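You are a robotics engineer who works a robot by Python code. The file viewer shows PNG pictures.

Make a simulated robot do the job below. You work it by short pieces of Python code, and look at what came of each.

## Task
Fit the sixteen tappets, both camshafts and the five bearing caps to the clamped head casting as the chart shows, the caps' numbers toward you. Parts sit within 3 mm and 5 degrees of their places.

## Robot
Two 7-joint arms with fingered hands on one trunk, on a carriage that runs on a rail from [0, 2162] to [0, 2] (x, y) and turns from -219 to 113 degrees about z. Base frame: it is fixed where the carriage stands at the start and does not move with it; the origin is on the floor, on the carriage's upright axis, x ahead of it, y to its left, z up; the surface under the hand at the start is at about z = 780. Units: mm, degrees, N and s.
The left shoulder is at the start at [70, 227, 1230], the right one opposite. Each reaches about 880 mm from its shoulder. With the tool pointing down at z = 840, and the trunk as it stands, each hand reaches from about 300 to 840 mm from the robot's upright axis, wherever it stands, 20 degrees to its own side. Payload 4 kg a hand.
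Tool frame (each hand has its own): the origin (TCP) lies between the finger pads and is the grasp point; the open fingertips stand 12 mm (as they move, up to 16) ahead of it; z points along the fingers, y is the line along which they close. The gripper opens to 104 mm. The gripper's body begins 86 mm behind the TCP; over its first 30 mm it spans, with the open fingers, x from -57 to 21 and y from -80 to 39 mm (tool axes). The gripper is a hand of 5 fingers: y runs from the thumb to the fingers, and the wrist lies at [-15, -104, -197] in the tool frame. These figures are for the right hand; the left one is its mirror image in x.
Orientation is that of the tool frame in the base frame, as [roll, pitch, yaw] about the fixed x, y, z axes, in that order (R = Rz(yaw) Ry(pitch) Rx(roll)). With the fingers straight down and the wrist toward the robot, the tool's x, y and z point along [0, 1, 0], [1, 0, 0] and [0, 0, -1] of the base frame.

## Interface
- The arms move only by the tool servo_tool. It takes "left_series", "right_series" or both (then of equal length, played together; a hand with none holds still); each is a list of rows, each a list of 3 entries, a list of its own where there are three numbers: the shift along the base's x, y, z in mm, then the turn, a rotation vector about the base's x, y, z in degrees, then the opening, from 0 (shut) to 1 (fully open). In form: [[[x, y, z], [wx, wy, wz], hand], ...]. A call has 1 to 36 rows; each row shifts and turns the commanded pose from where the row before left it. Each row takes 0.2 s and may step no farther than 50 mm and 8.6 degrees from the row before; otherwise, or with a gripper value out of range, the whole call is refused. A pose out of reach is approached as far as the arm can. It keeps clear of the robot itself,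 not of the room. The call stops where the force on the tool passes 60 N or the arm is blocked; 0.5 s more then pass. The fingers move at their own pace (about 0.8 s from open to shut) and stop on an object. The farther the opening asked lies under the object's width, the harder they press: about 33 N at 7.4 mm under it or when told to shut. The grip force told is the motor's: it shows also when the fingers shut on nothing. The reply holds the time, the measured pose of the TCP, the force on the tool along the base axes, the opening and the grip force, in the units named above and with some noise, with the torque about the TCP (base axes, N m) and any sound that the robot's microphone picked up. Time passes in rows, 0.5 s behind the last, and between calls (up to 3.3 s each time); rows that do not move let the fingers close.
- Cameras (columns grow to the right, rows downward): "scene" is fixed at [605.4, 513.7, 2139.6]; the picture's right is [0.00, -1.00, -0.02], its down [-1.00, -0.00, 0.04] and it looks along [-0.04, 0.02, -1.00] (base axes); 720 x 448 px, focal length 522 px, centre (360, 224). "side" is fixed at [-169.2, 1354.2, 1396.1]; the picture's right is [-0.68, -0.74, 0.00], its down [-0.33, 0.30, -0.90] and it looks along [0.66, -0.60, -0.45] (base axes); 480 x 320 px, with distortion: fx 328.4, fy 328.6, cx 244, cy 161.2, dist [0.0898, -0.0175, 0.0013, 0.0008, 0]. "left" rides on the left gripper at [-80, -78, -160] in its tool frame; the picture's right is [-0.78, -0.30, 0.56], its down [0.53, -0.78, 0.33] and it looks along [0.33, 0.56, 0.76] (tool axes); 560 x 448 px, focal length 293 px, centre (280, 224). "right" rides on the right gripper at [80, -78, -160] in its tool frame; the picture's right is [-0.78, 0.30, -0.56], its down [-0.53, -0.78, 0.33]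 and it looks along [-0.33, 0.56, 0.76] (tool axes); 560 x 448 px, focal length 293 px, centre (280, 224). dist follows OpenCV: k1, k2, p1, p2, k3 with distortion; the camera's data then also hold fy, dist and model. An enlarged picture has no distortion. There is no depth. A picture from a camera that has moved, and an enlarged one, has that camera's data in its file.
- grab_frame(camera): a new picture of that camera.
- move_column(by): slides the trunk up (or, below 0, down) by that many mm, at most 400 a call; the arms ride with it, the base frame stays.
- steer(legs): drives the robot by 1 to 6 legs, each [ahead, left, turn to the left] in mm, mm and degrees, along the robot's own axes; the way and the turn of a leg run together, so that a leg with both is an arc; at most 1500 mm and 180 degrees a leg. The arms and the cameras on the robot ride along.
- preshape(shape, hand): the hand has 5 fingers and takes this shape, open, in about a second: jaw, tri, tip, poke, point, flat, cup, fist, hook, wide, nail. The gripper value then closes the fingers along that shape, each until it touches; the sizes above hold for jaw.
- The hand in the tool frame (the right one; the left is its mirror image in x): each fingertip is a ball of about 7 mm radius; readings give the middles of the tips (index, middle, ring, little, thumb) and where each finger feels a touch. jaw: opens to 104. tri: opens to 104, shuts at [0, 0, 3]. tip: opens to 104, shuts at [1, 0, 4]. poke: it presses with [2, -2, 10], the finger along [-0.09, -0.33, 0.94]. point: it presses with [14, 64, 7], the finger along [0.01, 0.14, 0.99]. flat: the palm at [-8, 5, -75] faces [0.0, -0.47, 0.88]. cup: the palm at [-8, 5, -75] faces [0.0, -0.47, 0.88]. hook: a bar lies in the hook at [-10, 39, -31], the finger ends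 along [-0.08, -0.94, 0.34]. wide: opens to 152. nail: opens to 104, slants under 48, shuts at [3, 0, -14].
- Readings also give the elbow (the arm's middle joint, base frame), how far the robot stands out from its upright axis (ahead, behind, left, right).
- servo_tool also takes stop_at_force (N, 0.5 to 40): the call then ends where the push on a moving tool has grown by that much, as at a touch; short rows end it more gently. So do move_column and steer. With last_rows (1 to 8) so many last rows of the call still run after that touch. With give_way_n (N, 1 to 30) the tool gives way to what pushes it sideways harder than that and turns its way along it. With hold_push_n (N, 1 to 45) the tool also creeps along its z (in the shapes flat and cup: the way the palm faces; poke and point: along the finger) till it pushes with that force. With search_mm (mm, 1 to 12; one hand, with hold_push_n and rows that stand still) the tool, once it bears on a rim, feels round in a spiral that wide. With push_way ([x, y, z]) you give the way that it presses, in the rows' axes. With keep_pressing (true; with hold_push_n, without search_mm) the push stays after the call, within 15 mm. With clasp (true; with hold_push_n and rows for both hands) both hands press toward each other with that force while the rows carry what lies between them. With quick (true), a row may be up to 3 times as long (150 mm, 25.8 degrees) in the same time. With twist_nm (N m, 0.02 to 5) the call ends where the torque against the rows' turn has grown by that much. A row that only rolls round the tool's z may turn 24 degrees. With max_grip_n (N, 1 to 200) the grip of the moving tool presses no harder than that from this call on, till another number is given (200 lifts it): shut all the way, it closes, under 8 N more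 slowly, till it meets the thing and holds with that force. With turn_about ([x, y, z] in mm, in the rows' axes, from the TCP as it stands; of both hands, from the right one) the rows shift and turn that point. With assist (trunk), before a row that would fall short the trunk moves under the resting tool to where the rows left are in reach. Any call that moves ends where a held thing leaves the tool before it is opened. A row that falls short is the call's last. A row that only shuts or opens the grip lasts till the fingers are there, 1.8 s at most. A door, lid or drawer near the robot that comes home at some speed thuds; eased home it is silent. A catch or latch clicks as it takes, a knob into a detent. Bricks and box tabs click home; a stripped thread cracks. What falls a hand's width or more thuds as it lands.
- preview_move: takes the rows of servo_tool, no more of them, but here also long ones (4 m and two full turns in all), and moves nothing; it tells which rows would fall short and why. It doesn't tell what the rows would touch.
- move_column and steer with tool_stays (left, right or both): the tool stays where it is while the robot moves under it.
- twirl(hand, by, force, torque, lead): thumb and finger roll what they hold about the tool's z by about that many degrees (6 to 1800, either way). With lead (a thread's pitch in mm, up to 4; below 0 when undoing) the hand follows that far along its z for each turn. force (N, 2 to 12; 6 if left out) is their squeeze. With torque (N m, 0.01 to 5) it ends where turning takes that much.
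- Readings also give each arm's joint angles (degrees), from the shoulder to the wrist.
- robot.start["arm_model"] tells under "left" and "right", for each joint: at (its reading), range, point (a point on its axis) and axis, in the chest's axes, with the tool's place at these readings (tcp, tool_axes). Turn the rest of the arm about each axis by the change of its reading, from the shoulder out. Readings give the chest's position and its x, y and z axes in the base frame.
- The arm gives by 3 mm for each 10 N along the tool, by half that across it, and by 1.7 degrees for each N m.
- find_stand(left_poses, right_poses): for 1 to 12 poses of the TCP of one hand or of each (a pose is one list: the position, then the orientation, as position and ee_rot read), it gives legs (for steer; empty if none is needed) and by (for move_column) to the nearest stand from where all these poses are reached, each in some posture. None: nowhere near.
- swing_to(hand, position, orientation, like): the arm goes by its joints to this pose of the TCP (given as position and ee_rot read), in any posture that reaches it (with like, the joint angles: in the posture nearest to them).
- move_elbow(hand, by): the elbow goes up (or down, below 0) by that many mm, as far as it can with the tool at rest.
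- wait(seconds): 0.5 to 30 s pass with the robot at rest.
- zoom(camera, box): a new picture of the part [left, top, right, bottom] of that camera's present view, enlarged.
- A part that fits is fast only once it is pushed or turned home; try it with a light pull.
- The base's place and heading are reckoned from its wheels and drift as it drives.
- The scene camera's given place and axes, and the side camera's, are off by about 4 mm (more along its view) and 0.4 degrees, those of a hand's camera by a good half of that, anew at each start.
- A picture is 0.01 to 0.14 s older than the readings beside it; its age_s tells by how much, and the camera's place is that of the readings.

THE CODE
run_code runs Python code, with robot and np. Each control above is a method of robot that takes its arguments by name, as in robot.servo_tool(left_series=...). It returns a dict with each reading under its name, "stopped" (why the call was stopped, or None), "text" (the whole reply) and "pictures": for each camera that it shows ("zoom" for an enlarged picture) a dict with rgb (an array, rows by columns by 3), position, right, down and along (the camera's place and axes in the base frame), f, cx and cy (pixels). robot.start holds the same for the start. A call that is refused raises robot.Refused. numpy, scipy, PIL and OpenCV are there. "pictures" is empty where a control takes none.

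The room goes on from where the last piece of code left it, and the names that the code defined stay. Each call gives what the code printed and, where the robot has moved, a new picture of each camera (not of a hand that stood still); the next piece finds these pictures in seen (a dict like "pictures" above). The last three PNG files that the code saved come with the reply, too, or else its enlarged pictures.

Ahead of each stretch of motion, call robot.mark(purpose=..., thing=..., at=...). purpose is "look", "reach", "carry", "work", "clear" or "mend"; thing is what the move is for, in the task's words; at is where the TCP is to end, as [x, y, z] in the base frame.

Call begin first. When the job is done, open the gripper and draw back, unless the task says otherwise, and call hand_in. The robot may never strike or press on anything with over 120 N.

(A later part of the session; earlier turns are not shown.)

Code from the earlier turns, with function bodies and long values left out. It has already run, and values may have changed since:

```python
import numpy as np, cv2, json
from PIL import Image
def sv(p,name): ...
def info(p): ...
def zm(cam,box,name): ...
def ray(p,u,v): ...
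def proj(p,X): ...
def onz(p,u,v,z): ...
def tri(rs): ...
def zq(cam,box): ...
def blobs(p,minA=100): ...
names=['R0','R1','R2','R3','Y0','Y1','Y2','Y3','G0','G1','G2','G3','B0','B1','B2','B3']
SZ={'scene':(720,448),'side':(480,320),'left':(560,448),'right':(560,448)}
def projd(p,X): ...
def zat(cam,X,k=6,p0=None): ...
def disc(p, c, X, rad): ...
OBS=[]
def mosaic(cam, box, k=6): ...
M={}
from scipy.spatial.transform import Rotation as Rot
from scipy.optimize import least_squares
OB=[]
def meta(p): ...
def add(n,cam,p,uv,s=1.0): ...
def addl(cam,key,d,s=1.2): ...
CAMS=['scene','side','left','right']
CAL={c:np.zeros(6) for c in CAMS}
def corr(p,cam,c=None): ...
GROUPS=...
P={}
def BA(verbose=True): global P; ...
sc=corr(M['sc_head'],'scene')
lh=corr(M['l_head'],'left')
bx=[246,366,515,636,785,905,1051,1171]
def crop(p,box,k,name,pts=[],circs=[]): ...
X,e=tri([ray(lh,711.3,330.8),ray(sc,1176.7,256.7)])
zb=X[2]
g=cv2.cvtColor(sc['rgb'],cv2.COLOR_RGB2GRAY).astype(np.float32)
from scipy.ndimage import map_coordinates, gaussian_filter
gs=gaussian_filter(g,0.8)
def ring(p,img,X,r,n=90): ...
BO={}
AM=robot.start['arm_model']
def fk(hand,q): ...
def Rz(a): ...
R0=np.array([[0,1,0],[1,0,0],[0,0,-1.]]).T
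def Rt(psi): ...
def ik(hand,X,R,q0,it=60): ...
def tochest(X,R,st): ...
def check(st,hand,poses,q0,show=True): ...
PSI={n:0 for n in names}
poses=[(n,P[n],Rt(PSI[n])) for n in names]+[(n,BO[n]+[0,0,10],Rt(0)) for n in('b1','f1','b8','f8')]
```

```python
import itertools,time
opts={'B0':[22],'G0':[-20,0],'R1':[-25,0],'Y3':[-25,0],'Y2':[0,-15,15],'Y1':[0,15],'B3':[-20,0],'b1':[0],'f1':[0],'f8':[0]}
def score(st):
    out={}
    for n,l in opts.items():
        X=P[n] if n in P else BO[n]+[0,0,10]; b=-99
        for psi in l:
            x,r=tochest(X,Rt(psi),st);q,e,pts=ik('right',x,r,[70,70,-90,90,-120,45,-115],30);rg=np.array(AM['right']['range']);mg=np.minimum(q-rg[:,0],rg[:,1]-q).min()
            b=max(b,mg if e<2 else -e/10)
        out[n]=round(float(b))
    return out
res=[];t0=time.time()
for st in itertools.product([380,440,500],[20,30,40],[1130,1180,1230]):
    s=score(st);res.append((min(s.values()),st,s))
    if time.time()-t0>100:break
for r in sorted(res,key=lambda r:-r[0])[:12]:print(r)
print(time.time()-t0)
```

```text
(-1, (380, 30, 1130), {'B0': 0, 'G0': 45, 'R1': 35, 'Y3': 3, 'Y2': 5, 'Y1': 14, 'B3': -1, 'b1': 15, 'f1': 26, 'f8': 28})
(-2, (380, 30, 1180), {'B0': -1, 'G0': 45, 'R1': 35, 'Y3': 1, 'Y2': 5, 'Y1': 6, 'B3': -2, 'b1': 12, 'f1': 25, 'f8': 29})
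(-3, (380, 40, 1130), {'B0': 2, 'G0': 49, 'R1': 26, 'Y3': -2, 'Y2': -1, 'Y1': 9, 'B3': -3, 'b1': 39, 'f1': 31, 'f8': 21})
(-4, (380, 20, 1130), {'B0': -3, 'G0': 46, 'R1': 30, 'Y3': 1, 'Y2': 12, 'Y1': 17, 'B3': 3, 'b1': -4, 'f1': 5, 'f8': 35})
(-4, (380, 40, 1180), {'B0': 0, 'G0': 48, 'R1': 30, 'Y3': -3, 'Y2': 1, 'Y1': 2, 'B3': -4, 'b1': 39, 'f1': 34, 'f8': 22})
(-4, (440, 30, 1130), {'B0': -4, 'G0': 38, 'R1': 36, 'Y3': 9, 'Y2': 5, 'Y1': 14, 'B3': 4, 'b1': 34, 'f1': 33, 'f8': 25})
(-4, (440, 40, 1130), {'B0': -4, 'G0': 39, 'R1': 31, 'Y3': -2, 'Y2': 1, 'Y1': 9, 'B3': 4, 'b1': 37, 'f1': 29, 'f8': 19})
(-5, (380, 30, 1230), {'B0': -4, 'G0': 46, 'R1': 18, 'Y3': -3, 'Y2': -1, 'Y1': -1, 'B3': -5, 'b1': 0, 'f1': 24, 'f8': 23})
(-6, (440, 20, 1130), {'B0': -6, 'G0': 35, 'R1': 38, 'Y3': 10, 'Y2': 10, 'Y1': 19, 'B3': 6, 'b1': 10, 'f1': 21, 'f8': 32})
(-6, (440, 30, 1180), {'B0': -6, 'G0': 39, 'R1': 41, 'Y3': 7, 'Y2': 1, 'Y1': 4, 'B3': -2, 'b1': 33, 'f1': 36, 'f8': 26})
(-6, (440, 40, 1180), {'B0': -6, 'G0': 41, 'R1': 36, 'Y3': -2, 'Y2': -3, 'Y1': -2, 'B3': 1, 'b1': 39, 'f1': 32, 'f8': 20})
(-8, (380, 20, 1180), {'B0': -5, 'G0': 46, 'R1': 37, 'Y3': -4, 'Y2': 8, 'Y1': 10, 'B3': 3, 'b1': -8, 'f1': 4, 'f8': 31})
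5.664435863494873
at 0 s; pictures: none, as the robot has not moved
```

```python
def score(st,q0,opts):
    out={}
    for n,l in opts.items():
        X=P[n] if n in P else BO[n]+[0,0,10]; b=-99
        for psi in l:
            x,r=tochest(X,Rt(psi),st);q,e,pts=ik('right',x,r,q0,40);rg=np.array(AM['right']['range']);mg=np.minimum(q-rg[:,0],rg[:,1]-q).min()
            b=max(b,mg if e<2 else -e/10)
        out[n]=round(float(b))
    return out
res=[]
for st in itertools.product([380,440,500],[20,30,40],[1130,1180,1230]):
    s=score(st,[30,60,-40,90,-30,-60,0],opts);res.append((min(s.values()),st,s))
for r in sorted(res,key=lambda r:-r[0])[:6]:print(r)
PSI.update(B0=22,B1=10,G1=0)
poses=[(n,P[n],Rt(PSI[n])) for n in names]+[(n,BO[n]+[0,0,10],Rt(0)) for n in('b1','f1','b8','f8')]
check((420,30,1180),'right',poses,[30,60,-40,90,-30,-60,0]);
print(fk('right',[30,60,-40,90,-30,-60,0])[:2])
```

```text
(15, (500, 20, 1180), {'B0': 23, 'G0': 26, 'R1': 36, 'Y3': 23, 'Y2': 17, 'Y1': 25, 'B3': 16, 'b1': 15, 'f1': 16, 'f8': 22})
(14, (500, 30, 1180), {'B0': 40, 'G0': 38, 'R1': 44, 'Y3': 22, 'Y2': 14, 'Y1': 21, 'B3': 15, 'b1': 25, 'f1': 15, 'f8': 25})
(13, (440, 30, 1230), {'B0': 37, 'G0': 41, 'R1': 29, 'Y3': 18, 'Y2': 17, 'Y1': 25, 'B3': 13, 'b1': 19, 'f1': 19, 'f8': 25})
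(11, (380, 40, 1230), {'B0': 51, 'G0': 55, 'R1': 25, 'Y3': 11, 'Y2': 14, 'Y1': 21, 'B3': 11, 'b1': 23, 'f1': 21, 'f8': 22})
(11, (500, 20, 1130), {'B0': 34, 'G0': 36, 'R1': 45, 'Y3': 18, 'Y2': 12, 'Y1': 21, 'B3': 11, 'b1': 15, 'f1': 15, 'f8': 18})
(11, (500, 40, 1180), {'B0': 48, 'G0': 42, 'R1': 30, 'Y3': 17, 'Y2': 13, 'Y1': 20, 'B3': 16, 'b1': 20, 'f1': 11, 'f8': 20})
R0 [-25.  54.  29.  95.  37. -61.  38.] err 0.0 margin 41.0 1 elbow [ 259.  -16. 1000.] reach 477.0
R1 [-27.  39.  49.  95.  32. -66.  24.] err 0.0 margin 39.0 1 elbow [195.  11. 949.] reach 478.0
R2 [-29.  40.  39. 110.  30. -70.  33.] err 0.0 margin 34.0 4 elbow [190.   8. 951.] reach 412.0
R3 [-35.  37.  30. 127.  27. -70.  34.] err 0.0 margin 17.0 4 elbow [162.   7. 953.] reach 333.0
Y0 [ -1.  62.   4.  78.  39. -57.  40.] err 0.0 margin 58.0 6 elbow [ 338.    9. 1019.] reach 537.0
Y1 [-18.  51.   1. 127.  17. -77.  59.] err 0.0 margin 17.0 4 elbow [264.   7. 971.] reach 333.0
Y2 [-29.  49.   4. 135.  12. -77.  62.] err 0.0 margin 9.0 4 elbow [224.  -7. 975.] reach 290.0
Y3 [ 22. 113. -97. 134. -17. -48. 143.] err 0.0 margin 10.0 4 elbow [ 294.  -40. 1286.] reach 293.0
G0 [ 25.  54.  -2.  55.  32. -57.  28.] err 0.0 margin 53.0 4 elbow [ 399.   74. 1005.] reach 605.0
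G1 [ 17.  54.  -7.  74.  39. -58.  25.] err 0.0 margin 57.0 6 elbow [379.  63. 994.] reach 551.0
G2 [-29.  52.  27. 109.  37. -61.  34.] err 0.0 margin 35.0 4 elbow [238. -18. 995.] reach 417.0
G3 [  56.  122. -116.  116.  -16.  -14.  118.] err 0.0 margin 25.0 2 elbow [ 197.  -68. 1267.] reach 385.0
B0 [ 41.  47. -20.  49.  55. -53. -12.] err 0.0 margin 47.0 4 elbow [ 441.  134. 1012.] reach 616.0
B1 [-18.  68.   5. 103.  44. -51.  40.] err 0.0 margin 41.0 4 elbow [ 315.  -24. 1055.] reach 444.0
B2 [  41.  113. -100.  109.   12.  -27.  120.] err 0.0 margin 34.0 2 elbow [ 265.  -57. 1265.] reach 416.0
B3 [-39.  19.  38. 136.  25. -72.  20.] err 0.0 margin 8.0 4 elbow [ 70.  62. 923.] reach 284.0
b1 [ 66.  -4. -34.  42.   0. -81.  55.] err 0.0 margin 19.0 2 elbow [ 430.  449. 1060.] reach 631.0
f1 [ 56.  -3. -37.  65.  -3. -95.  59.] err 0.0 margin 20.0 6 elbow [ 412.  430. 1006.] reach 579.0
b8 [ 31.  46. -15. 100.  27. -90.  44.] err 0.0 margin 25.0 6 elbow [415. 122. 984.] reach 454.0
f8 [ 23.  54. -18. 117.  31. -94.  57.] err 0.0 margin 21.0 6 elbow [ 394.   73. 1000.] reach 378.0
(array([ 622.89886253, -599.6597468 , -196.92218904]), array([[-0.06958831,  0.97482423,  0.21183822],
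       [-0.10142652,  0.20433847, -0.97363167],
       [-0.99240644, -0.08923941,  0.08465347]]))
at 0 s; pictures: none, as the robot has not moved
```

```python
qh=[70,70,-90,90,-120,45,-115]
oA={'B0':[20],'G0':[-10],'G1':[0],'B1':[5],'R1':[-25,0],'G2':[0],'b4':[0],'f4':[0],'f8':[0]}
res=[]
for st in itertools.product([200,260,320,380],[20,30,40,50],[1130,1180,1230]):
    s=score(st,qh,oA);res.append((min(s.values()),st,s))
for r in sorted(res,key=lambda r:-r[0])[:6]:print(r)
oB={'B2':[-30,-10],'G3':[0],'Y3':[-25,0],'Y2':[0,-15],'Y1':[0],'B3':[-20,0],'R3':[-20,0],'R2':[-30],'b1':[0],'f1':[0],'f8':[0]}
res=[]
for st in itertools.product([520,580,640,700],[0,10,20],[1130,1180,1230]):
    s=score(st,qh,oB);res.append((min(s.values()),st,s))
for r in sorted(res,key=lambda r:-r[0])[:8]:print(r)
```

```text
(20, (260, 30, 1130), {'B0': 20, 'G0': 40, 'G1': 35, 'B1': 24, 'R1': 27, 'G2': 21, 'b4': 27, 'f4': 33, 'f8': 31})
(19, (200, 40, 1130), {'B0': 30, 'G0': 37, 'G1': 32, 'B1': 23, 'R1': 19, 'G2': 20, 'b4': 33, 'f4': 34, 'f8': 28})
(19, (260, 40, 1130), {'B0': 25, 'G0': 41, 'G1': 34, 'B1': 23, 'R1': 24, 'G2': 19, 'b4': 39, 'f4': 32, 'f8': 27})
(17, (200, 50, 1130), {'B0': 33, 'G0': 39, 'G1': 32, 'B1': 22, 'R1': 17, 'G2': 17, 'b4': 37, 'f4': 30, 'f8': 24})
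(17, (320, 40, 1130), {'B0': 17, 'G0': 47, 'G1': 37, 'B1': 25, 'R1': 25, 'G2': 20, 'b4': 37, 'f4': 30, 'f8': 25})
(16, (260, 50, 1130), {'B0': 27, 'G0': 45, 'G1': 35, 'B1': 22, 'R1': 17, 'G2': 16, 'b4': 35, 'f4': 28, 'f8': 23})
(10, (520, 10, 1130), {'B2': 37, 'G3': 10, 'Y3': 22, 'Y2': 15, 'Y1': 20, 'B3': 16, 'R3': 28, 'R2': 30, 'b1': 11, 'f1': 20, 'f8': 38})
(10, (520, 20, 1130), {'B2': 36, 'G3': 28, 'Y3': 21, 'Y2': 10, 'Y1': 17, 'B3': 14, 'R3': 24, 'R2': 31, 'b1': 31, 'f1': 36, 'f8': 30})
(7, (520, 10, 1180), {'B2': 30, 'G3': 31, 'Y3': 13, 'Y2': 7, 'Y1': 13, 'B3': 9, 'R3': 20, 'R2': 25, 'b1': 10, 'f1': 20, 'f8': 34})
(3, (520, 20, 1180), {'B2': 42, 'G3': 34, 'Y3': 18, 'Y2': 3, 'Y1': 9, 'B3': 3, 'R3': 13, 'R2': 24, 'b1': 31, 'f1': 35, 'f8': 31})
(2, (580, 20, 1180), {'B2': 41, 'G3': 35, 'Y3': 27, 'Y2': 2, 'Y1': 10, 'B3': 14, 'R3': 20, 'R2': 31, 'b1': 41, 'f1': 38, 'f8': 32})
(-1, (520, 10, 1230), {'B2': 31, 'G3': 27, 'Y3': 1, 'Y2': 0, 'Y1': 7, 'B3': -1, 'R3': 12, 'R2': 21, 'b1': 7, 'f1': 19, 'f8': 28})
(-3, (520, 20, 1230), {'B2': 31, 'G3': 21, 'Y3': 9, 'Y2': -2, 'Y1': 1, 'B3': -3, 'R3': 3, 'R2': 18, 'b1': 29, 'f1': 34, 'f8': 26})
(-3, (580, 20, 1230), {'B2': 35, 'G3': 36, 'Y3': 14, 'Y2': -3, 'Y1': 1, 'B3': 6, 'R3': 3, 'R2': 24, 'b1': 38, 'f1': 33, 'f8': 29})
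at 0 s; pictures: none, as the robot has not moved
```

```python
ST={}
def show(r,hand='right',full=False):
    ST.update({k:v for k,v in r.items() if k not in('pictures','text')})
    if full: print(r['text']);return
    print(hand,'t',r['time'],'stop',r['stopped'],'pos',r[hand+'_position'],'rot',r[hand+'_ee_rot'],'F',r[hand+'_contact_force'],'w',r[hand+'_grip_width'],'g',r[hand+'_grasp_force'],'q',r[hand+'_joint angles'],'elb',r[hand+'_elbow'])
robot.mark(purpose='reach',thing='red tappet',at=[675,51,804])
r=robot.steer(legs=[[0,260,0],[0,0,35]],tool_stays='right');show(r,full=True)
```

```text
time: 10.9
left_position: [116.8, 822.8, 1071.4]
left_ee_rot: [-180.0, 0.0, 125.0]
left_contact_force: [-0.5, 0.4, 0.0]
left_ft_torque: [-0.01, 0.0, -0.02]
left_grip_width: 103.4
left_grasp_force: 0.1
left_shape: jaw
left_fingertips: [[-6.3, 58.3, 3.3], [11.6, 59.9, 3.7], [27.5, 59.8, -0.6], [43.1, 57.2, -19.1], [-0.3, -58.6, 2.0]]
left_joint angles: [-5.6, 65.3, 29.0, 132.4, 66.0, -90.6, 27.6]
left_elbow: [-246.4, 746.7, 1094.6]
right_position: [625.8, 23.4, 1098.5]
right_ee_rot: [179.8, -0.2, 90.4]
right_contact_force: [0.4, -0.1, -0.6]
right_ft_torque: [-0.02, 0.0, 0.0]
right_grip_width: 103.5
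right_grasp_force: 0.0
right_shape: jaw
right_fingertips: [[6.4, 58.1, 3.5], [-11.1, 59.2, 4.1], [-28.4, 58.4, 0.2], [-42.5, 57.1, -19.3], [-0.1, -58.6, 2.3]]
right_joint angles: [100.8, 110.4, -85.2, 121.2, -111.6, 78.0, -134.8]
right_elbow: [294.5, -205.7, 1213.8]
trunk travel left (down, up): [-726.0, 214.0]
robot x, y, heading: [0.9, 266.1, 34.7]
stands out: [1317.0, 380.0, 1807.0, 635.0]
chest position: [0.2, 265.1, 1230.1]
chest axes: [[0.8194, 0.5732, -0.0001], [-0.5732, 0.8194, 0.0001], [0.0001, 0.0, 1.0]]
at 11 s; pictures: scene, left, side
```

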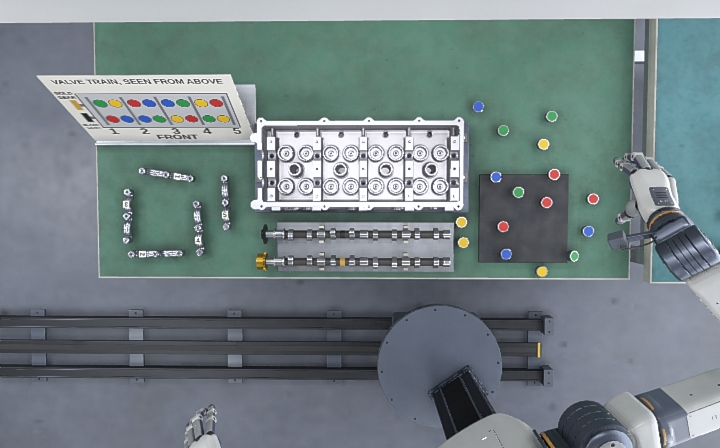

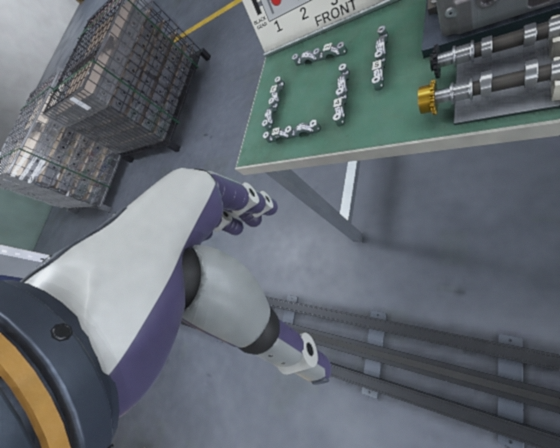

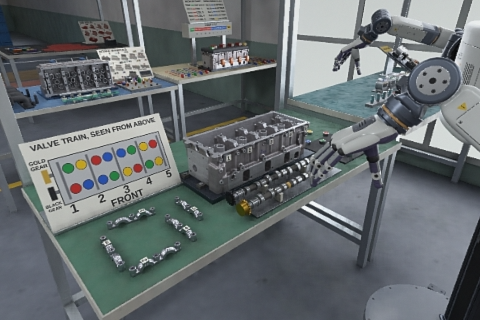

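```python
r=robot.move_column(by=-100);show(r)
r=robot.preshape(shape='tip',hand='right');show(r,full=True)
```

```text
right t 12.8 stop None pos [625.6, 22.9, 999.5] rot [179.7, -0.2, 90.4] F [0.9, 0.6, -0.2] w 103.5 g 0.0 q [101.3, 110.4, -85.7, 121.3, -111.7, 78.2, -134.8] elb [291.3, -199.6, 1113.4]
time: 13.7
left_position: [116.0, 823.5, 971.7]
left_ee_rot: [-180.0, 0.0, 125.0]
left_contact_force: [-0.3, -0.1, 0.8]
left_ft_torque: [-0.03, -0.01, 0.01]
left_grip_width: 103.4
left_grasp_force: 0.1
left_shape: jaw
left_fingertips: [[-6.3, 58.3, 3.3], [11.6, 59.9, 3.7], [27.5, 59.8, -0.6], [43.1, 57.2, -19.1], [-0.3, -58.6, 2.0]]
left_joint angles: [-5.6, 65.3, 29.0, 132.4, 65.9, -90.5, 27.5]
left_elbow: [-246.6, 750.1, 994.9]
right_position: [625.5, 23.0, 999.1]
right_ee_rot: [179.8, -0.2, 90.4]
right_contact_force: [0.1, 0.0, -0.3]
right_ft_torque: [-0.05, -0.01, 0.03]
right_grip_width: 99.1
right_grasp_force: 0.1
right_shape: tip
right_fingertips: [[-0.1, 58.3, 3.2], [-9.0, -2.8, -46.3], [-24.8, -6.8, -48.7], [-37.1, -8.6, -55.8], [-0.1, -58.6, 2.3]]
right_joint angles: [101.3, 110.5, -85.7, 121.3, -111.7, 78.2, -134.8]
right_elbow: [295.3, -201.2, 1114.2]
trunk travel left (down, up): [-626.0, 314.0]
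robot x, y, heading: [0.9, 266.1, 34.7]
stands out: [1316.0, 380.0, 1807.0, 621.0]
chest position: [-0.4, 266.0, 1130.8]
chest axes: [[0.8194, 0.5732, 0.0], [-0.5732, 0.8194, 0.0], [0.0, 0.0, 1.0]]
at 14 s; pictures: scene, right, left, side
```

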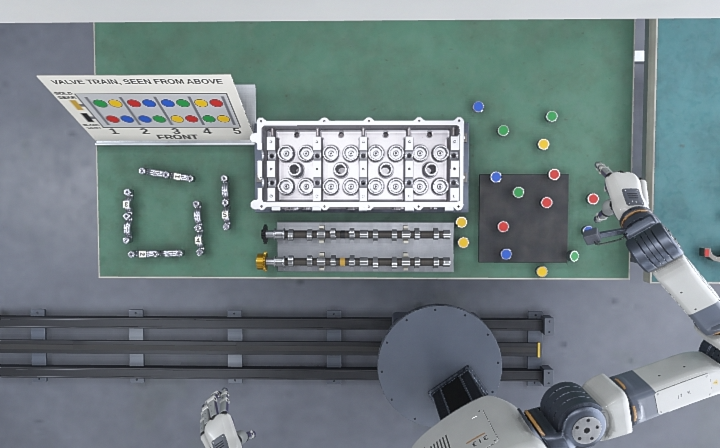

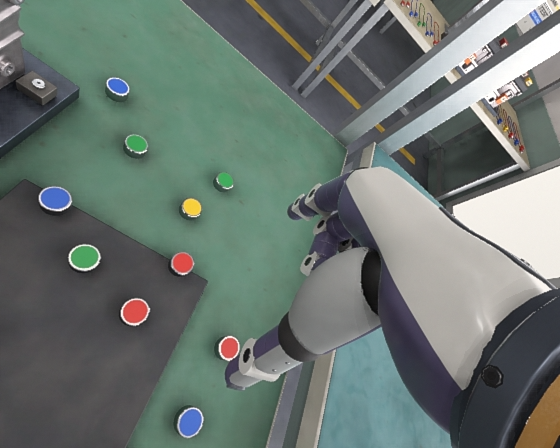

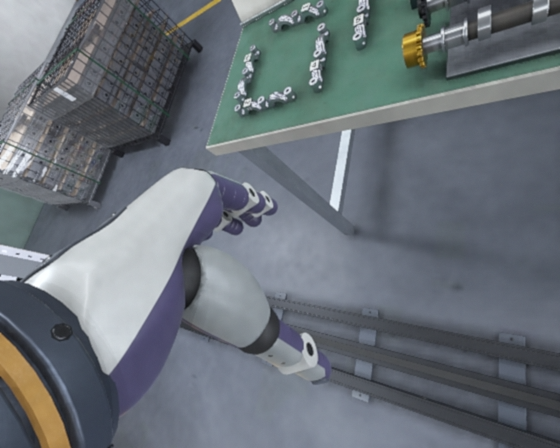

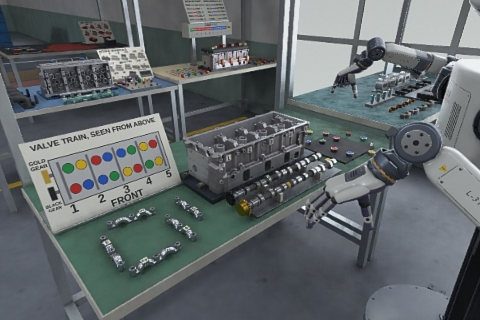

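```python
STAND={0:np.zeros(3),1:np.zeros(3)}; SB={0:np.zeros(3),1:np.array([0,266,0.])}; CS=1
def add(n,cam,p,uv,s=1.0):
    m=meta(p); m.setdefault('stand',CS); OB.append((n,cam,m,np.array(uv,float),s))
for o in OB: o[2].setdefault('stand',0)
def toW(X,s=None):
    s=CS if s is None else s; return Rz(STAND[s][2])@(np.array(X,float)-SB[s])+SB[s]+[STAND[s][0],STAND[s][1],0]
def toB(X,s=None):
    s=CS if s is None else s; return Rz(-STAND[s][2])@(np.array(X,float)-SB[s]-[STAND[s][0],STAND[s][1],0])+SB[s]
def corr(p,cam,world=True):
    c=CAL[cam]
    R=np.array([p['right'],p['down'],p['along']],float).T
    U,_,Vt=np.linalg.svd(R);R=U@Vt
    q=dict(p); q['position']=np.array(p['position'])+R@c[:3]; R2=R@Rot.from_rotvec(np.radians(c[3:])).as_matrix()
    if cam in('left','right') and world:
        s=p.get('stand',CS); q['position']=toW(q['position'],s); R2=Rz(STAND[s][2])@R2
    q['right'],q['down'],q['along']=R2.T; return q
for k in M: M[k]['stand']=0
def BA(verbose=True):
    global P
    ns=sorted({o[0] for o in OB}); ix={n:i for i,n in enumerate(ns)}
    X0=[]
    for n in ns:
        if n in P: X0.append(P[n]);continue
        rs=[ray(corr(o[2],o[1]),*o[3]) for o in OB if o[0]==n]
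        X0.append(tri(rs)[0] if len(rs)>1 else rs[0][0]+rs[0][1]*1250)
    pk={}
    key=lambda o:(o[1],o[2].get('pid',tuple(o[2]['position'])))
    for o in OB:
        if o[1] in('left','right') and key(o) not in pk: pk[key(o)]=len(pk)
    I=np.array([ix[o[0]] for o in OB]);C=np.array([CAMS.index(o[1]) for o in OB]);K=np.array([pk.get(key(o),-1) for o in OB])
    SI=np.array([o[2]['stand'] if o[1] in('left','right') else 0 for o in OB]);nS=len(STAND);SBa=np.array([SB[s] for s in range(nS)])[SI]
    R0=[]
    for o in OB:
        U,_,Vt=np.linalg.svd(np.array([o[2]['right'],o[2]['down'],o[2]['along']],float).T);R0.append(U@Vt)
    R0=np.array(R0);O=np.array([o[2]['position'] for o in OB],float);F=np.array([o[2]['f'] for o in OB]);CC=np.array([[o[2]['cx'],o[2]['cy']] for o in OB]);UV=np.array([o[3] for o in OB]);S=np.array([o[4] for o in OB])
    sg=np.array([[3,3,5,.3,.3,.3]]*2+[[1.8,1.8,2.5,.2,.2,.2]]*2); sk=np.array([.25,.25,.25,.04,.04,.04])
    a=24+3*(nS-1);b=a+6*len(pk)
    def f(x,raw=False):
        c=x[:24].reshape(4,6);st=np.vstack([np.zeros(3),x[24:a].reshape(-1,3)]);e=np.vstack([x[a:b].reshape(-1,6),np.zeros(6)]);X=x[b:].reshape(-1,3)
        cc=c[C]+e[K]; s=st[SI]
        Y=X[I]-SBa; Y[:,:2]-=s[:,:2]; th=-np.radians(s[:,2]); Y=np.stack([Y[:,0]*np.cos(th)-Y[:,1]*np.sin(th),Y[:,0]*np.sin(th)+Y[:,1]*np.cos(th),Y[:,2]],1)+SBa
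        d=np.einsum('nji,nj->ni',R0,Y-O)-cc[:,:3]
        d=Rot.from_rotvec(-np.radians(cc[:,3:])).apply(d)
        r=CC+F[:,None]*d[:,:2]/d[:,2:]-UV
        if raw: return r
        g=[]
        for k,l in GROUPS.items():
            z=X[[ix[n] for n in l if n in ix],2]
            if len(z): g.append((z-z.mean())/.2)
        return np.concatenate([(r/S[:,None]).ravel(),(c/sg).ravel(),(st[1:]/[8,8,1]).ravel(),(e[:-1]/sk).ravel()]+g)
    x0=np.concatenate([np.concatenate([CAL[c] for c in CAMS])]+[STAND[s] for s in range(1,nS)]+[np.zeros(6*len(pk)),np.ravel(X0)])
    s=least_squares(f,x0,loss='soft_l1',f_scale=2,x_scale='jac',max_nfev=25)
    for i,c in enumerate(CAMS): CAL[c]=s.x[6*i:6*i+6]
    for i in range(1,nS): STAND[i]=s.x[24+3*(i-1):24+3*i]
    X=s.x[b:].reshape(-1,3);P.update({n:X[ix[n]] for n in ns})
    r=f(s.x,True)
    if verbose:
        for c in CAMS: print(c,CAL[c].round(2),'rms',np.sqrt((r[C==CAMS.index(c)]**2).mean()).round(2))
        print('stands',{k:v.round(2).tolist() for k,v in STAND.items()}, 'last pic err',s.x[b-6:b].round(2))
        for o,rr in zip(OB,r):
            if np.linalg.norm(rr)>4*o[4]: print('out',o[0],o[1],rr.round(1))
LEFT=set(names)-{'G3'}
PID=[0]
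def zat(cam,X,k=6,p0=None):
    p0=p0 or robot.grab_frame(camera=cam)['pictures'][cam]; q=corr(p0,cam); W,H=SZ[cam]
    if (np.array(X)-q['position'])@q['along']<10: return None
    u,v=projd(q,X); w,h=W/k,H/k
    if not(0<u<W and 0<v<H): return None
    l=np.clip(u-w/2,0,W-w);t=np.clip(v-h/2,0,H-h)
    p=zq(cam,[l,t,l+w,t+h]);p['stand']=CS;p['pid']=PID[0];return p
def discfit(p,q,c,X,r=12.0,tol=12):
    # colour disc near X: full-size check, centre corrected for perspective
    a=np.linspace(0,2*np.pi,60,endpoint=False);U=proj(q,np.array(X)+r*np.stack([np.cos(a),np.sin(a),0*a],1)).astype(np.float32)
    mo=cv2.moments(U);A=mo['m00'];cen=np.array([mo['m10'],mo['m01']])/A
    rad=tol*q['f']/np.linalg.norm(np.array(X)-q['position'])
    b=disc(p,c,X,1e9) if False else None
    for cc,ce,ar,w,h in blobs(p,150):
        if cc==c and np.linalg.norm(ce+.5-cen)<rad: b=(ce+.5-cen+proj(q,X),ar/A)
    return b
def see_tappets(cam='right',which=None,doadd=True):
    PID[0]+=1;p0=robot.grab_frame(camera=cam)['pictures'][cam];out={}
    for n in sorted(which or LEFT):
        d=np.linalg.norm(P[n]-p0['position']);p=zat(cam,P[n],6 if d>300 else 4,p0)
        if p is None: continue
        q=corr(p,cam);b=discfit(p,q,n[0],P[n])
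        if b is None: continue
        X=onz(q,*b[0],P[n][2]);out[n]=X
        ok=abs(b[1]/AREF[0]-1)<.06
        print(n,'area',round(b[1],3),'d',(X-P[n]).round(1)[:2],'' if ok else 'skip',end='; ')
        if ok and doadd: add(n,cam,p,b[0],1.0)
    print();return out
AREF=[1.0]
see_tappets(doadd=False)
m=mosaic('side',[330,30,420,100]);sv(m,'a.png')
m=mosaic('scene',[575,150,665,260]);sv(m,'b.png')
```

```text
B0 area 0.985 d [ 1.7 -0.9] ; B1 area 0.985 d [ 1.8 -1.2] ; B2 area 0.977 d [ 2.3 -0.6] ; G0 area 0.989 d [ 1.8 -0.8] ; G1 area 0.979 d [ 1.7 -0.9] ; G2 area 0.961 d [ 1.9 -1.1] ; R0 area 1.002 d [ 1.8 -0.8] ; R1 area 0.98 d [ 2.  -0.6] ; R2 area 0.993 d [ 2.  -0.9] ; Y0 area 1.01 d [ 1.8 -0.8] ;
at 14 s; pictures: a.png, b.png
```

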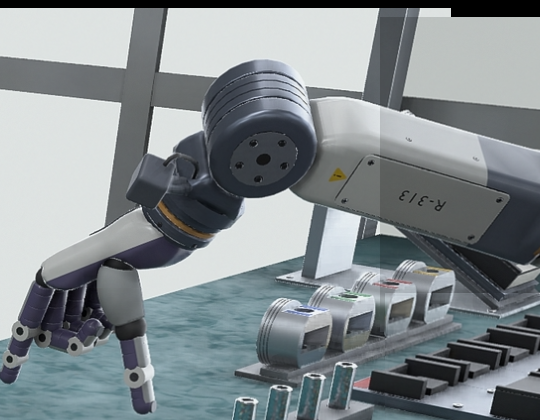

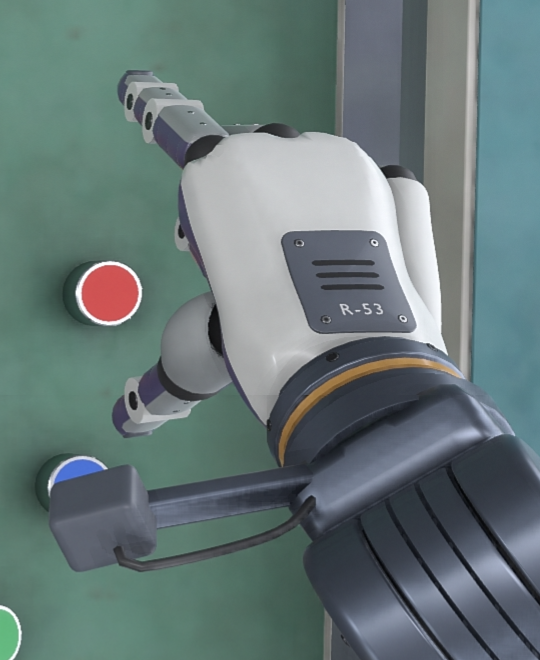

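```python
AREF[0]=.985
see_tappets();BA()
def pose(hand):
    return toW(ST[hand+'_position']),Rz(STAND[CS][2])@Rot.from_euler('xyz',ST[hand+'_ee_rot'],degrees=True).as_matrix()
OPEN={'left':1.0,'right':1.0}
def curve(pts,blend=40):
    pts=[np.array(p,float) for p in pts];out=[pts[0]]
    for i in range(1,len(pts)-1):
        a,b,c=pts[i-1],pts[i],pts[i+1];la,lc=np.linalg.norm(b-a),np.linalg.norm(c-b)
        if la<1e-6 or lc<1e-6: continue
        bl=blend[i-1] if isinstance(blend,(list,tuple)) else blend
        ba,bc=bl if isinstance(bl,tuple) else (bl,bl)
        s=b+(a-b)/la*min(ba,la*(.5 if i>1 else 1));e=b+(c-b)/lc*min(bc,lc*(.5 if i<len(pts)-2 else 1))
        for t in np.linspace(0,1,12): out.append((1-t)**2*s+2*t*(1-t)*b+t*t*e)
    out.append(pts[-1]);return np.array(out)
def plan(hand,pts,R=None,op=None,vmax=42,acc=14,blend=40,rspan=(.1,.85),ospan=(.0,.6),n=None,start=None):
    X0,Rc=start or pose(hand);C=curve([X0]+list(pts),blend);s=np.r_[0,np.cumsum(np.linalg.norm(np.diff(C,axis=0),axis=1))];L=s[-1]
    w=np.zeros(3) if R is None else Rot.from_matrix(R@Rc.T).as_rotvec(degrees=True)
    o0=OPEN[hand];o1=o0 if op is None else op
    sm=lambda t,a,b:(lambda u:u*u*(3-2*u))(np.clip((t-a)/(b-a),0,1))
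    for N in ([n] if n else range(1,200)):
        k=np.arange(N);v=np.minimum(np.minimum(acc*(k+.7),acc*(N-k-.4)),vmax)
        fr=np.r_[0,np.cumsum(v)]/v.sum();rr=sm(np.linspace(0,1,N+1),*rspan) if np.linalg.norm(w)>3 else np.linspace(0,1,N+1)
        if v.sum()>=L and np.diff(rr).max()*np.linalg.norm(w)<8.3: break
    Q=np.stack([np.interp(fr*L,s,C[:,i]) for i in range(3)],1);A=Rz(-STAND[CS][2]);oo=o0+(o1-o0)*sm(np.linspace(0,1,N+1),*ospan)
    return [[(A@(Q[i+1]-Q[i])).round(3).tolist(),(A@w*(rr[i+1]-rr[i])).round(3).tolist(),float(np.clip(round(oo[i+1],4),0,1))] for i in range(N)]
def run(hand,rows,**kw):
    r=robot.servo_tool(**{hand+'_series':rows},**kw);OPEN[hand]=rows[-1][2];show(r,hand)
    for l in r['text'].split('\n'):
        if any(k in l.lower() for k in('sound','short','heard','touch','thud','click','left the','leav')): print('  !',l)
    return r
def go(hand,pts,R=None,op=None,prev=False,kw={},**k):
    rows=plan(hand,pts,R,op,**k)
    if prev: print(len(rows),robot.preview_move(**{hand+'_series':rows})['text'].split('\n')[0:3]);return
    return run(hand,rows,**kw)
robot.mark(purpose='reach',thing='green tappet',at=P['G2'].round().tolist())
r=go('right',[P['G2']+[0,0,90],P['G2']+[0,0,25]],Rt(0),op=.45)
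print(r['text'])
```

```text
B0 area 0.986 d [ 1.7 -0.9] ; B1 area 0.985 d [ 1.8 -1.2] ; B2 area 0.976 d [ 2.3 -0.6] ; G0 area 0.989 d [ 1.8 -0.8] ; G1 area 0.979 d [ 1.7 -0.9] ; G2 area 0.961 d [ 1.9 -1.1] ; R0 area 1.002 d [ 1.8 -0.8] ; R1 area 0.981 d [ 2.  -0.6] ; R2 area 0.993 d [ 2.  -0.9] ; Y0 area 1.017 d [ 1.8 -0.8] ; 
scene [-2.49  1.71 -4.39 -0.3   0.08  0.07] rms 0.34
side [-1.46  0.14  3.42  0.02 -0.22 -0.05] rms 0.91
left [ 0.89  0.39 -3.34  0.06 -0.01  0.07] rms 0.54
right [-0.06 -0.8   3.1  -0.01  0.1  -0.09] rms 0.19
stands {0: [0.0, 0.0, 0.0], 1: [-2.0, 1.28, -0.03]} last pic err [ 0.06 -0.04 -0.09 -0.    0.   -0.  ]
out t5 side [-5.5 -0.5]
right t 15.8 stop None pos [632.2, 141.8, 829.4] rot [180.0, 0.0, 90.1] F [-0.6, -0.6, -0.2] w 46.7 g 0.0 q [83.0, 90.3, -103.4, 121.5, -139.7, 62.9, -97.1] elb [395.7, -147.2, 1124.8]
time: 15.8
left_position: [116.0, 823.6, 971.7]
left_ee_rot: [-180.0, 0.0, 125.0]
left_contact_force: [-0.4, 0.3, 0.1]
left_ft_torque: [0.01, 0.03, 0.05]
left_grip_width: 103.4
left_grasp_force: 0.1
left_shape: jaw
left_fingertips: [[-6.3, 58.3, 3.3], [11.6, 59.9, 3.7], [27.5, 59.8, -0.6], [43.1, 57.2, -19.1], [-0.3, -58.6, 2.0]]
left_joint angles: [-5.6, 65.3, 29.0, 132.4, 65.9, -90.5, 27.5]
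left_elbow: [-246.6, 750.1, 994.9]
right_position: [632.2, 141.8, 829.4]
right_ee_rot: [180.0, 0.0, 90.1]
right_contact_force: [-0.6, -0.6, -0.2]
right_ft_torque: [0.01, -0.03, 0.01]
right_grip_width: 46.7
right_grasp_force: 0.0
right_shape: tip
right_fingertips: [[0.1, 30.1, 4.1], [-8.8, -3.9, -46.6], [-25.3, -6.7, -54.8], [-37.5, -8.6, -61.4], [0.9, -31.1, 2.8]]
right_joint angles: [83.0, 90.3, -103.4, 121.5, -139.7, 62.9, -97.1]
right_elbow: [395.7, -147.2, 1124.8]
right joints allow a turn about the tool's z of: [300.0, -40.0]
trunk travel left (down, up): [-626.0, 314.0]
robot x, y, heading: [0.9, 266.1, 34.7]
stands out: [1316.0, 380.0, 1807.0, 631.0]
chest position: [-0.4, 266.0, 1130.8]
chest axes: [[0.8194, 0.5732, 0.0], [-0.5732, 0.8194, 0.0], [0.0, 0.0, 1.0]]
at 16 s; pictures: scene, right, side, 186_zoom.png, 187_zoom.png, 188_zoom.png
```

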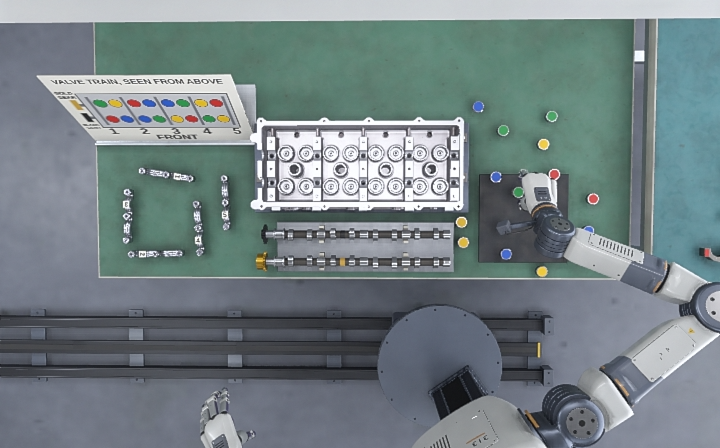

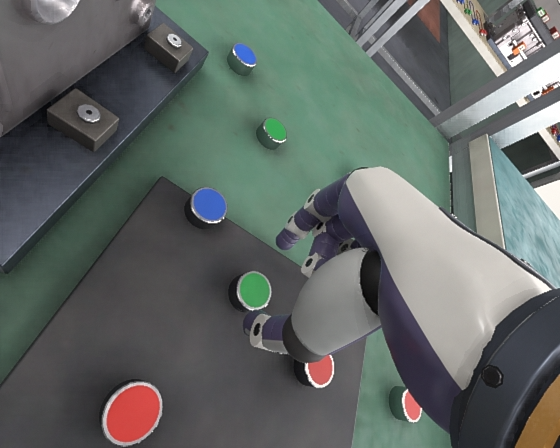

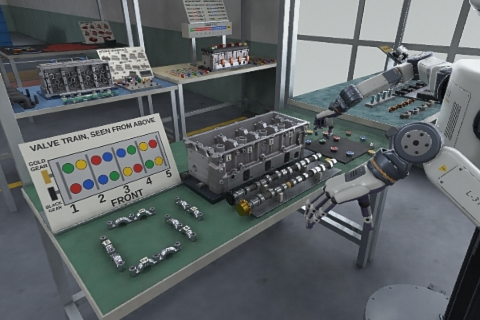

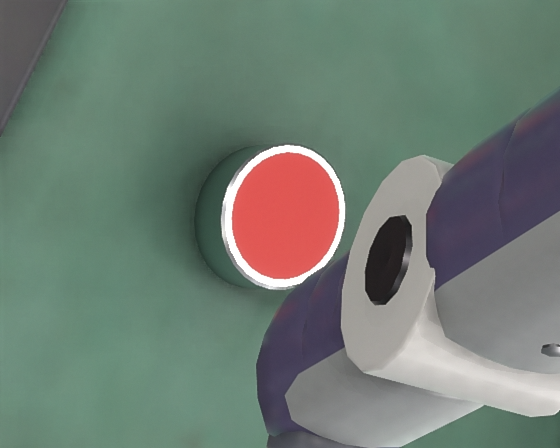

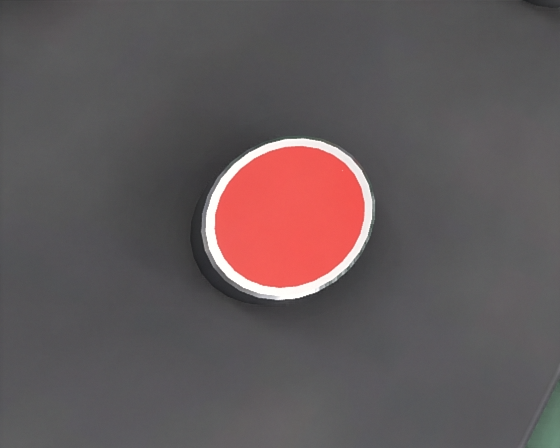

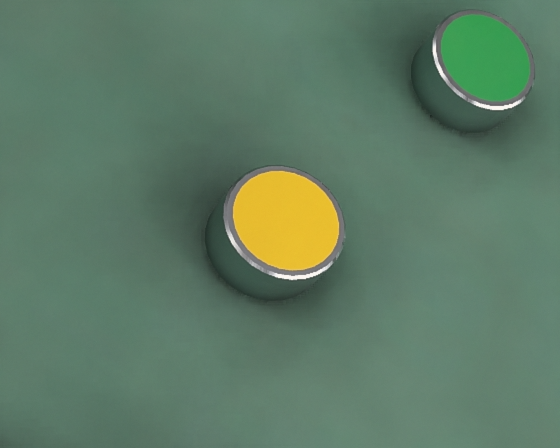

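```python
see_tappets();BA()
print(pose('right')[0].round(1),P['G2'].round(1))
def toolcam(hand):
    # camera in the tool frame, with calibration
    s=1 if hand=='right' else -1
    p=robot.grab_frame(camera=hand)['pictures'][hand]
    X=np.array(ST[hand+'_position']);R=Rot.from_euler('xyz',ST[hand+'_ee_rot'],degrees=True).as_matrix()
    return R.T@(np.array(p['position'])-X),R.T@np.array([p['right'],p['down'],p['along']]).T
print(toolcam('right'))
def balls(q,im,Xs,r=7):
    for X in Xs:
        d=np.array(X)-q['position'];n=d/np.linalg.norm(d);a=np.cross(n,[1,0,0]);a/=np.linalg.norm(a);b=np.cross(n,a)
        for t in np.linspace(0,2*np.pi,40):
            u=proj(q,X+r*(np.cos(t)*a+np.sin(t)*b));cv2.circle(im,(int(u[0]),int(u[1])),1,(255,0,0),-1)
    return im
def tipsW(hand):
    X,R=pose(hand);return [X+R@np.array(t) for t in ST[hand+'_fingertips']]
m=mosaic('right',[200,190,380,380],5);q=corr(m,'right');Image.fromarray(balls(q,m['rgb'].copy(),tipsW('right'))).save('a.png');M['r1']=q
m=mosaic('side',[300,85,370,155],6);q=corr(m,'side');Image.fromarray(cv2.resize(balls(q,m['rgb'].copy(),tipsW('right')),None,fx=2,fy=2,interpolation=cv2.INTER_CUBIC)).save('b.png');M['s1']=q
```

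```text
B0 area 1.035 d [-1.1  0.6] ; B1 area 1.026 d [-1.1  0.9] ; G1 area 1.019 d [-1.2  0.8] ; G2 area 1.0 d [-1.1  1.1] ; R1 area 0.774 d [-3.2  2.6] skip; R2 area 0.737 d [-3.2 -0.2] skip; R3 area 1.028 d [-0.7  1.1] ; 
scene [-3.22  1.23 -5.48 -0.33  0.09  0.04] rms 0.34
side [-1.42  1.01  1.47  0.   -0.24 -0.07] rms 0.91
left [ 1.08  0.81 -3.36  0.02 -0.02  0.05] rms 0.55
right [ 0.64 -1.05  3.8  -0.03 -0.03 -0.15] rms 0.18
stands {0: [0.0, 0.0, 0.0], 1: [-1.92, 1.18, -0.04]} last pic err [ 0.13 -0.05  0.07  0.    0.01 -0.01]
out t5 side [-5.5 -0.6]
[630.2 142.6 829.4] [629.9 140.4 801.6]
(array([  80.43583878,  -77.75973148, -158.8       ]), array([[-0.77601928, -0.53514533, -0.33367024],
       [ 0.29684604, -0.77663519,  0.55561848],
       [-0.5565    ,  0.3321    ,  0.7616    ]]))
at 16 s; pictures: a.png, b.png
```

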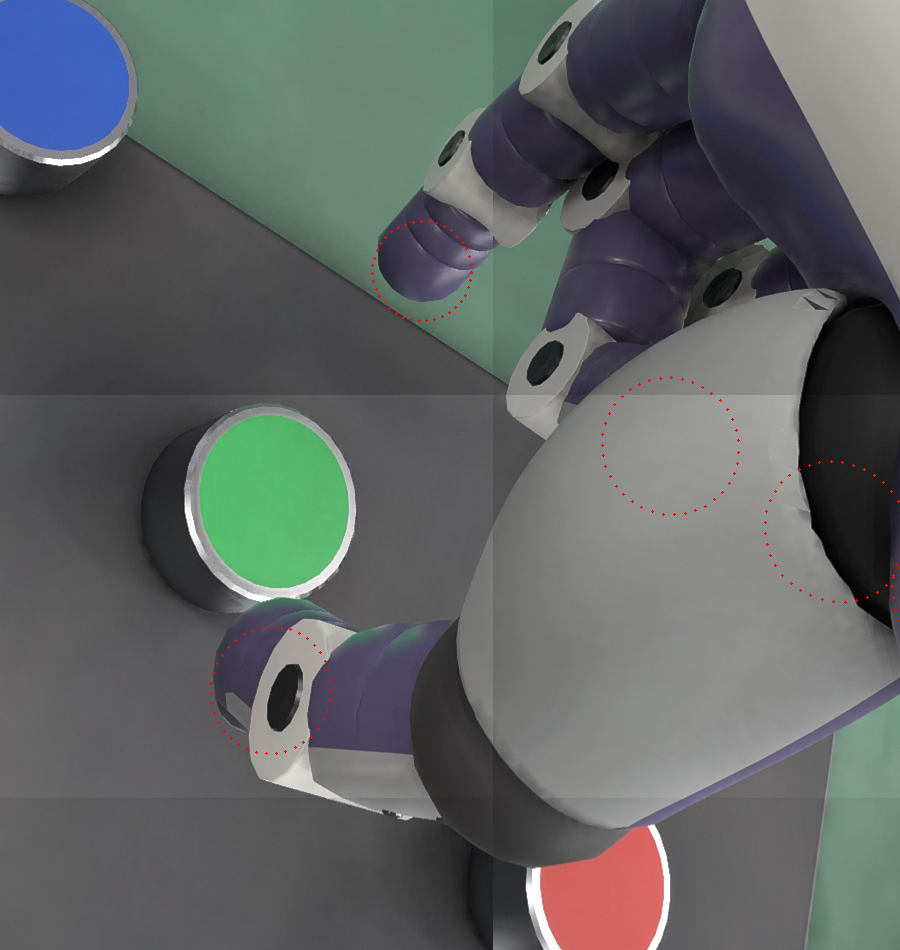

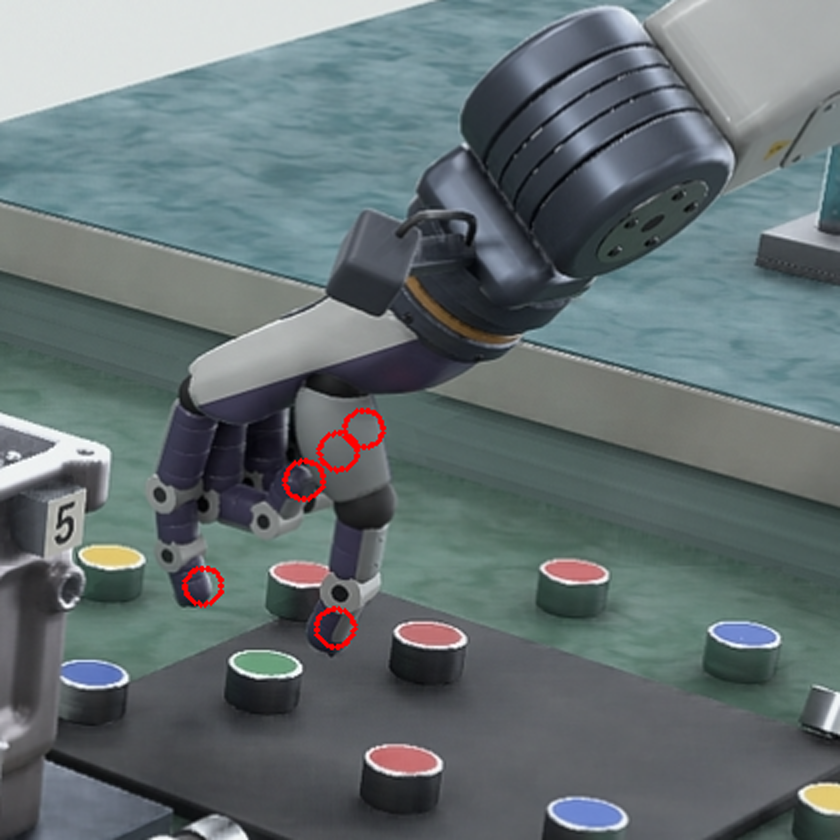

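```python
m=mosaic('left',[220,170,350,400],5);q=corr(m,'left');Image.fromarray(balls(q,m['rgb'].copy(),tipsW('left'))).save('a.png');M['l1']=q;print(proj(q,tipsW('left')))
q=M['r1'];print(proj(q,tipsW('right')))
im=balls(q,q['rgb'].copy(),tipsW('right'));a=cv2.resize(im[160:340,350:530],None,fx=3,fy=3,interpolation=cv2.INTER_CUBIC);b=cv2.resize(im[580:800,190:370],(442,540),interpolation=cv2.INTER_CUBIC);Image.fromarray(np.hstack([a,b])).save('b.png')
m=mosaic('side',[300,160,400,240],6);q=corr(m,'side');Image.fromarray(cv2.resize(balls(q,m['rgb'].copy(),tipsW('left')),None,fx=2,fy=2,interpolation=cv2.INTER_CUBIC)).save('c.png');M['s1l']=q
```

```text
[[248.56400788 187.27609939]
 [162.43307163 242.51548571]
 [ 73.12341576 286.93041377]
 [-76.41955028 314.97037601]
 [489.29915316 986.68937092]]
[[422.11056442 271.00312427]
 [669.92734207 445.75941991]
 [835.16782618 531.21439923]
 [965.28759707 593.9449266 ]
 [271.43195218 689.53246596]]
at 16 s; pictures: a.png, b.png, c.png
```

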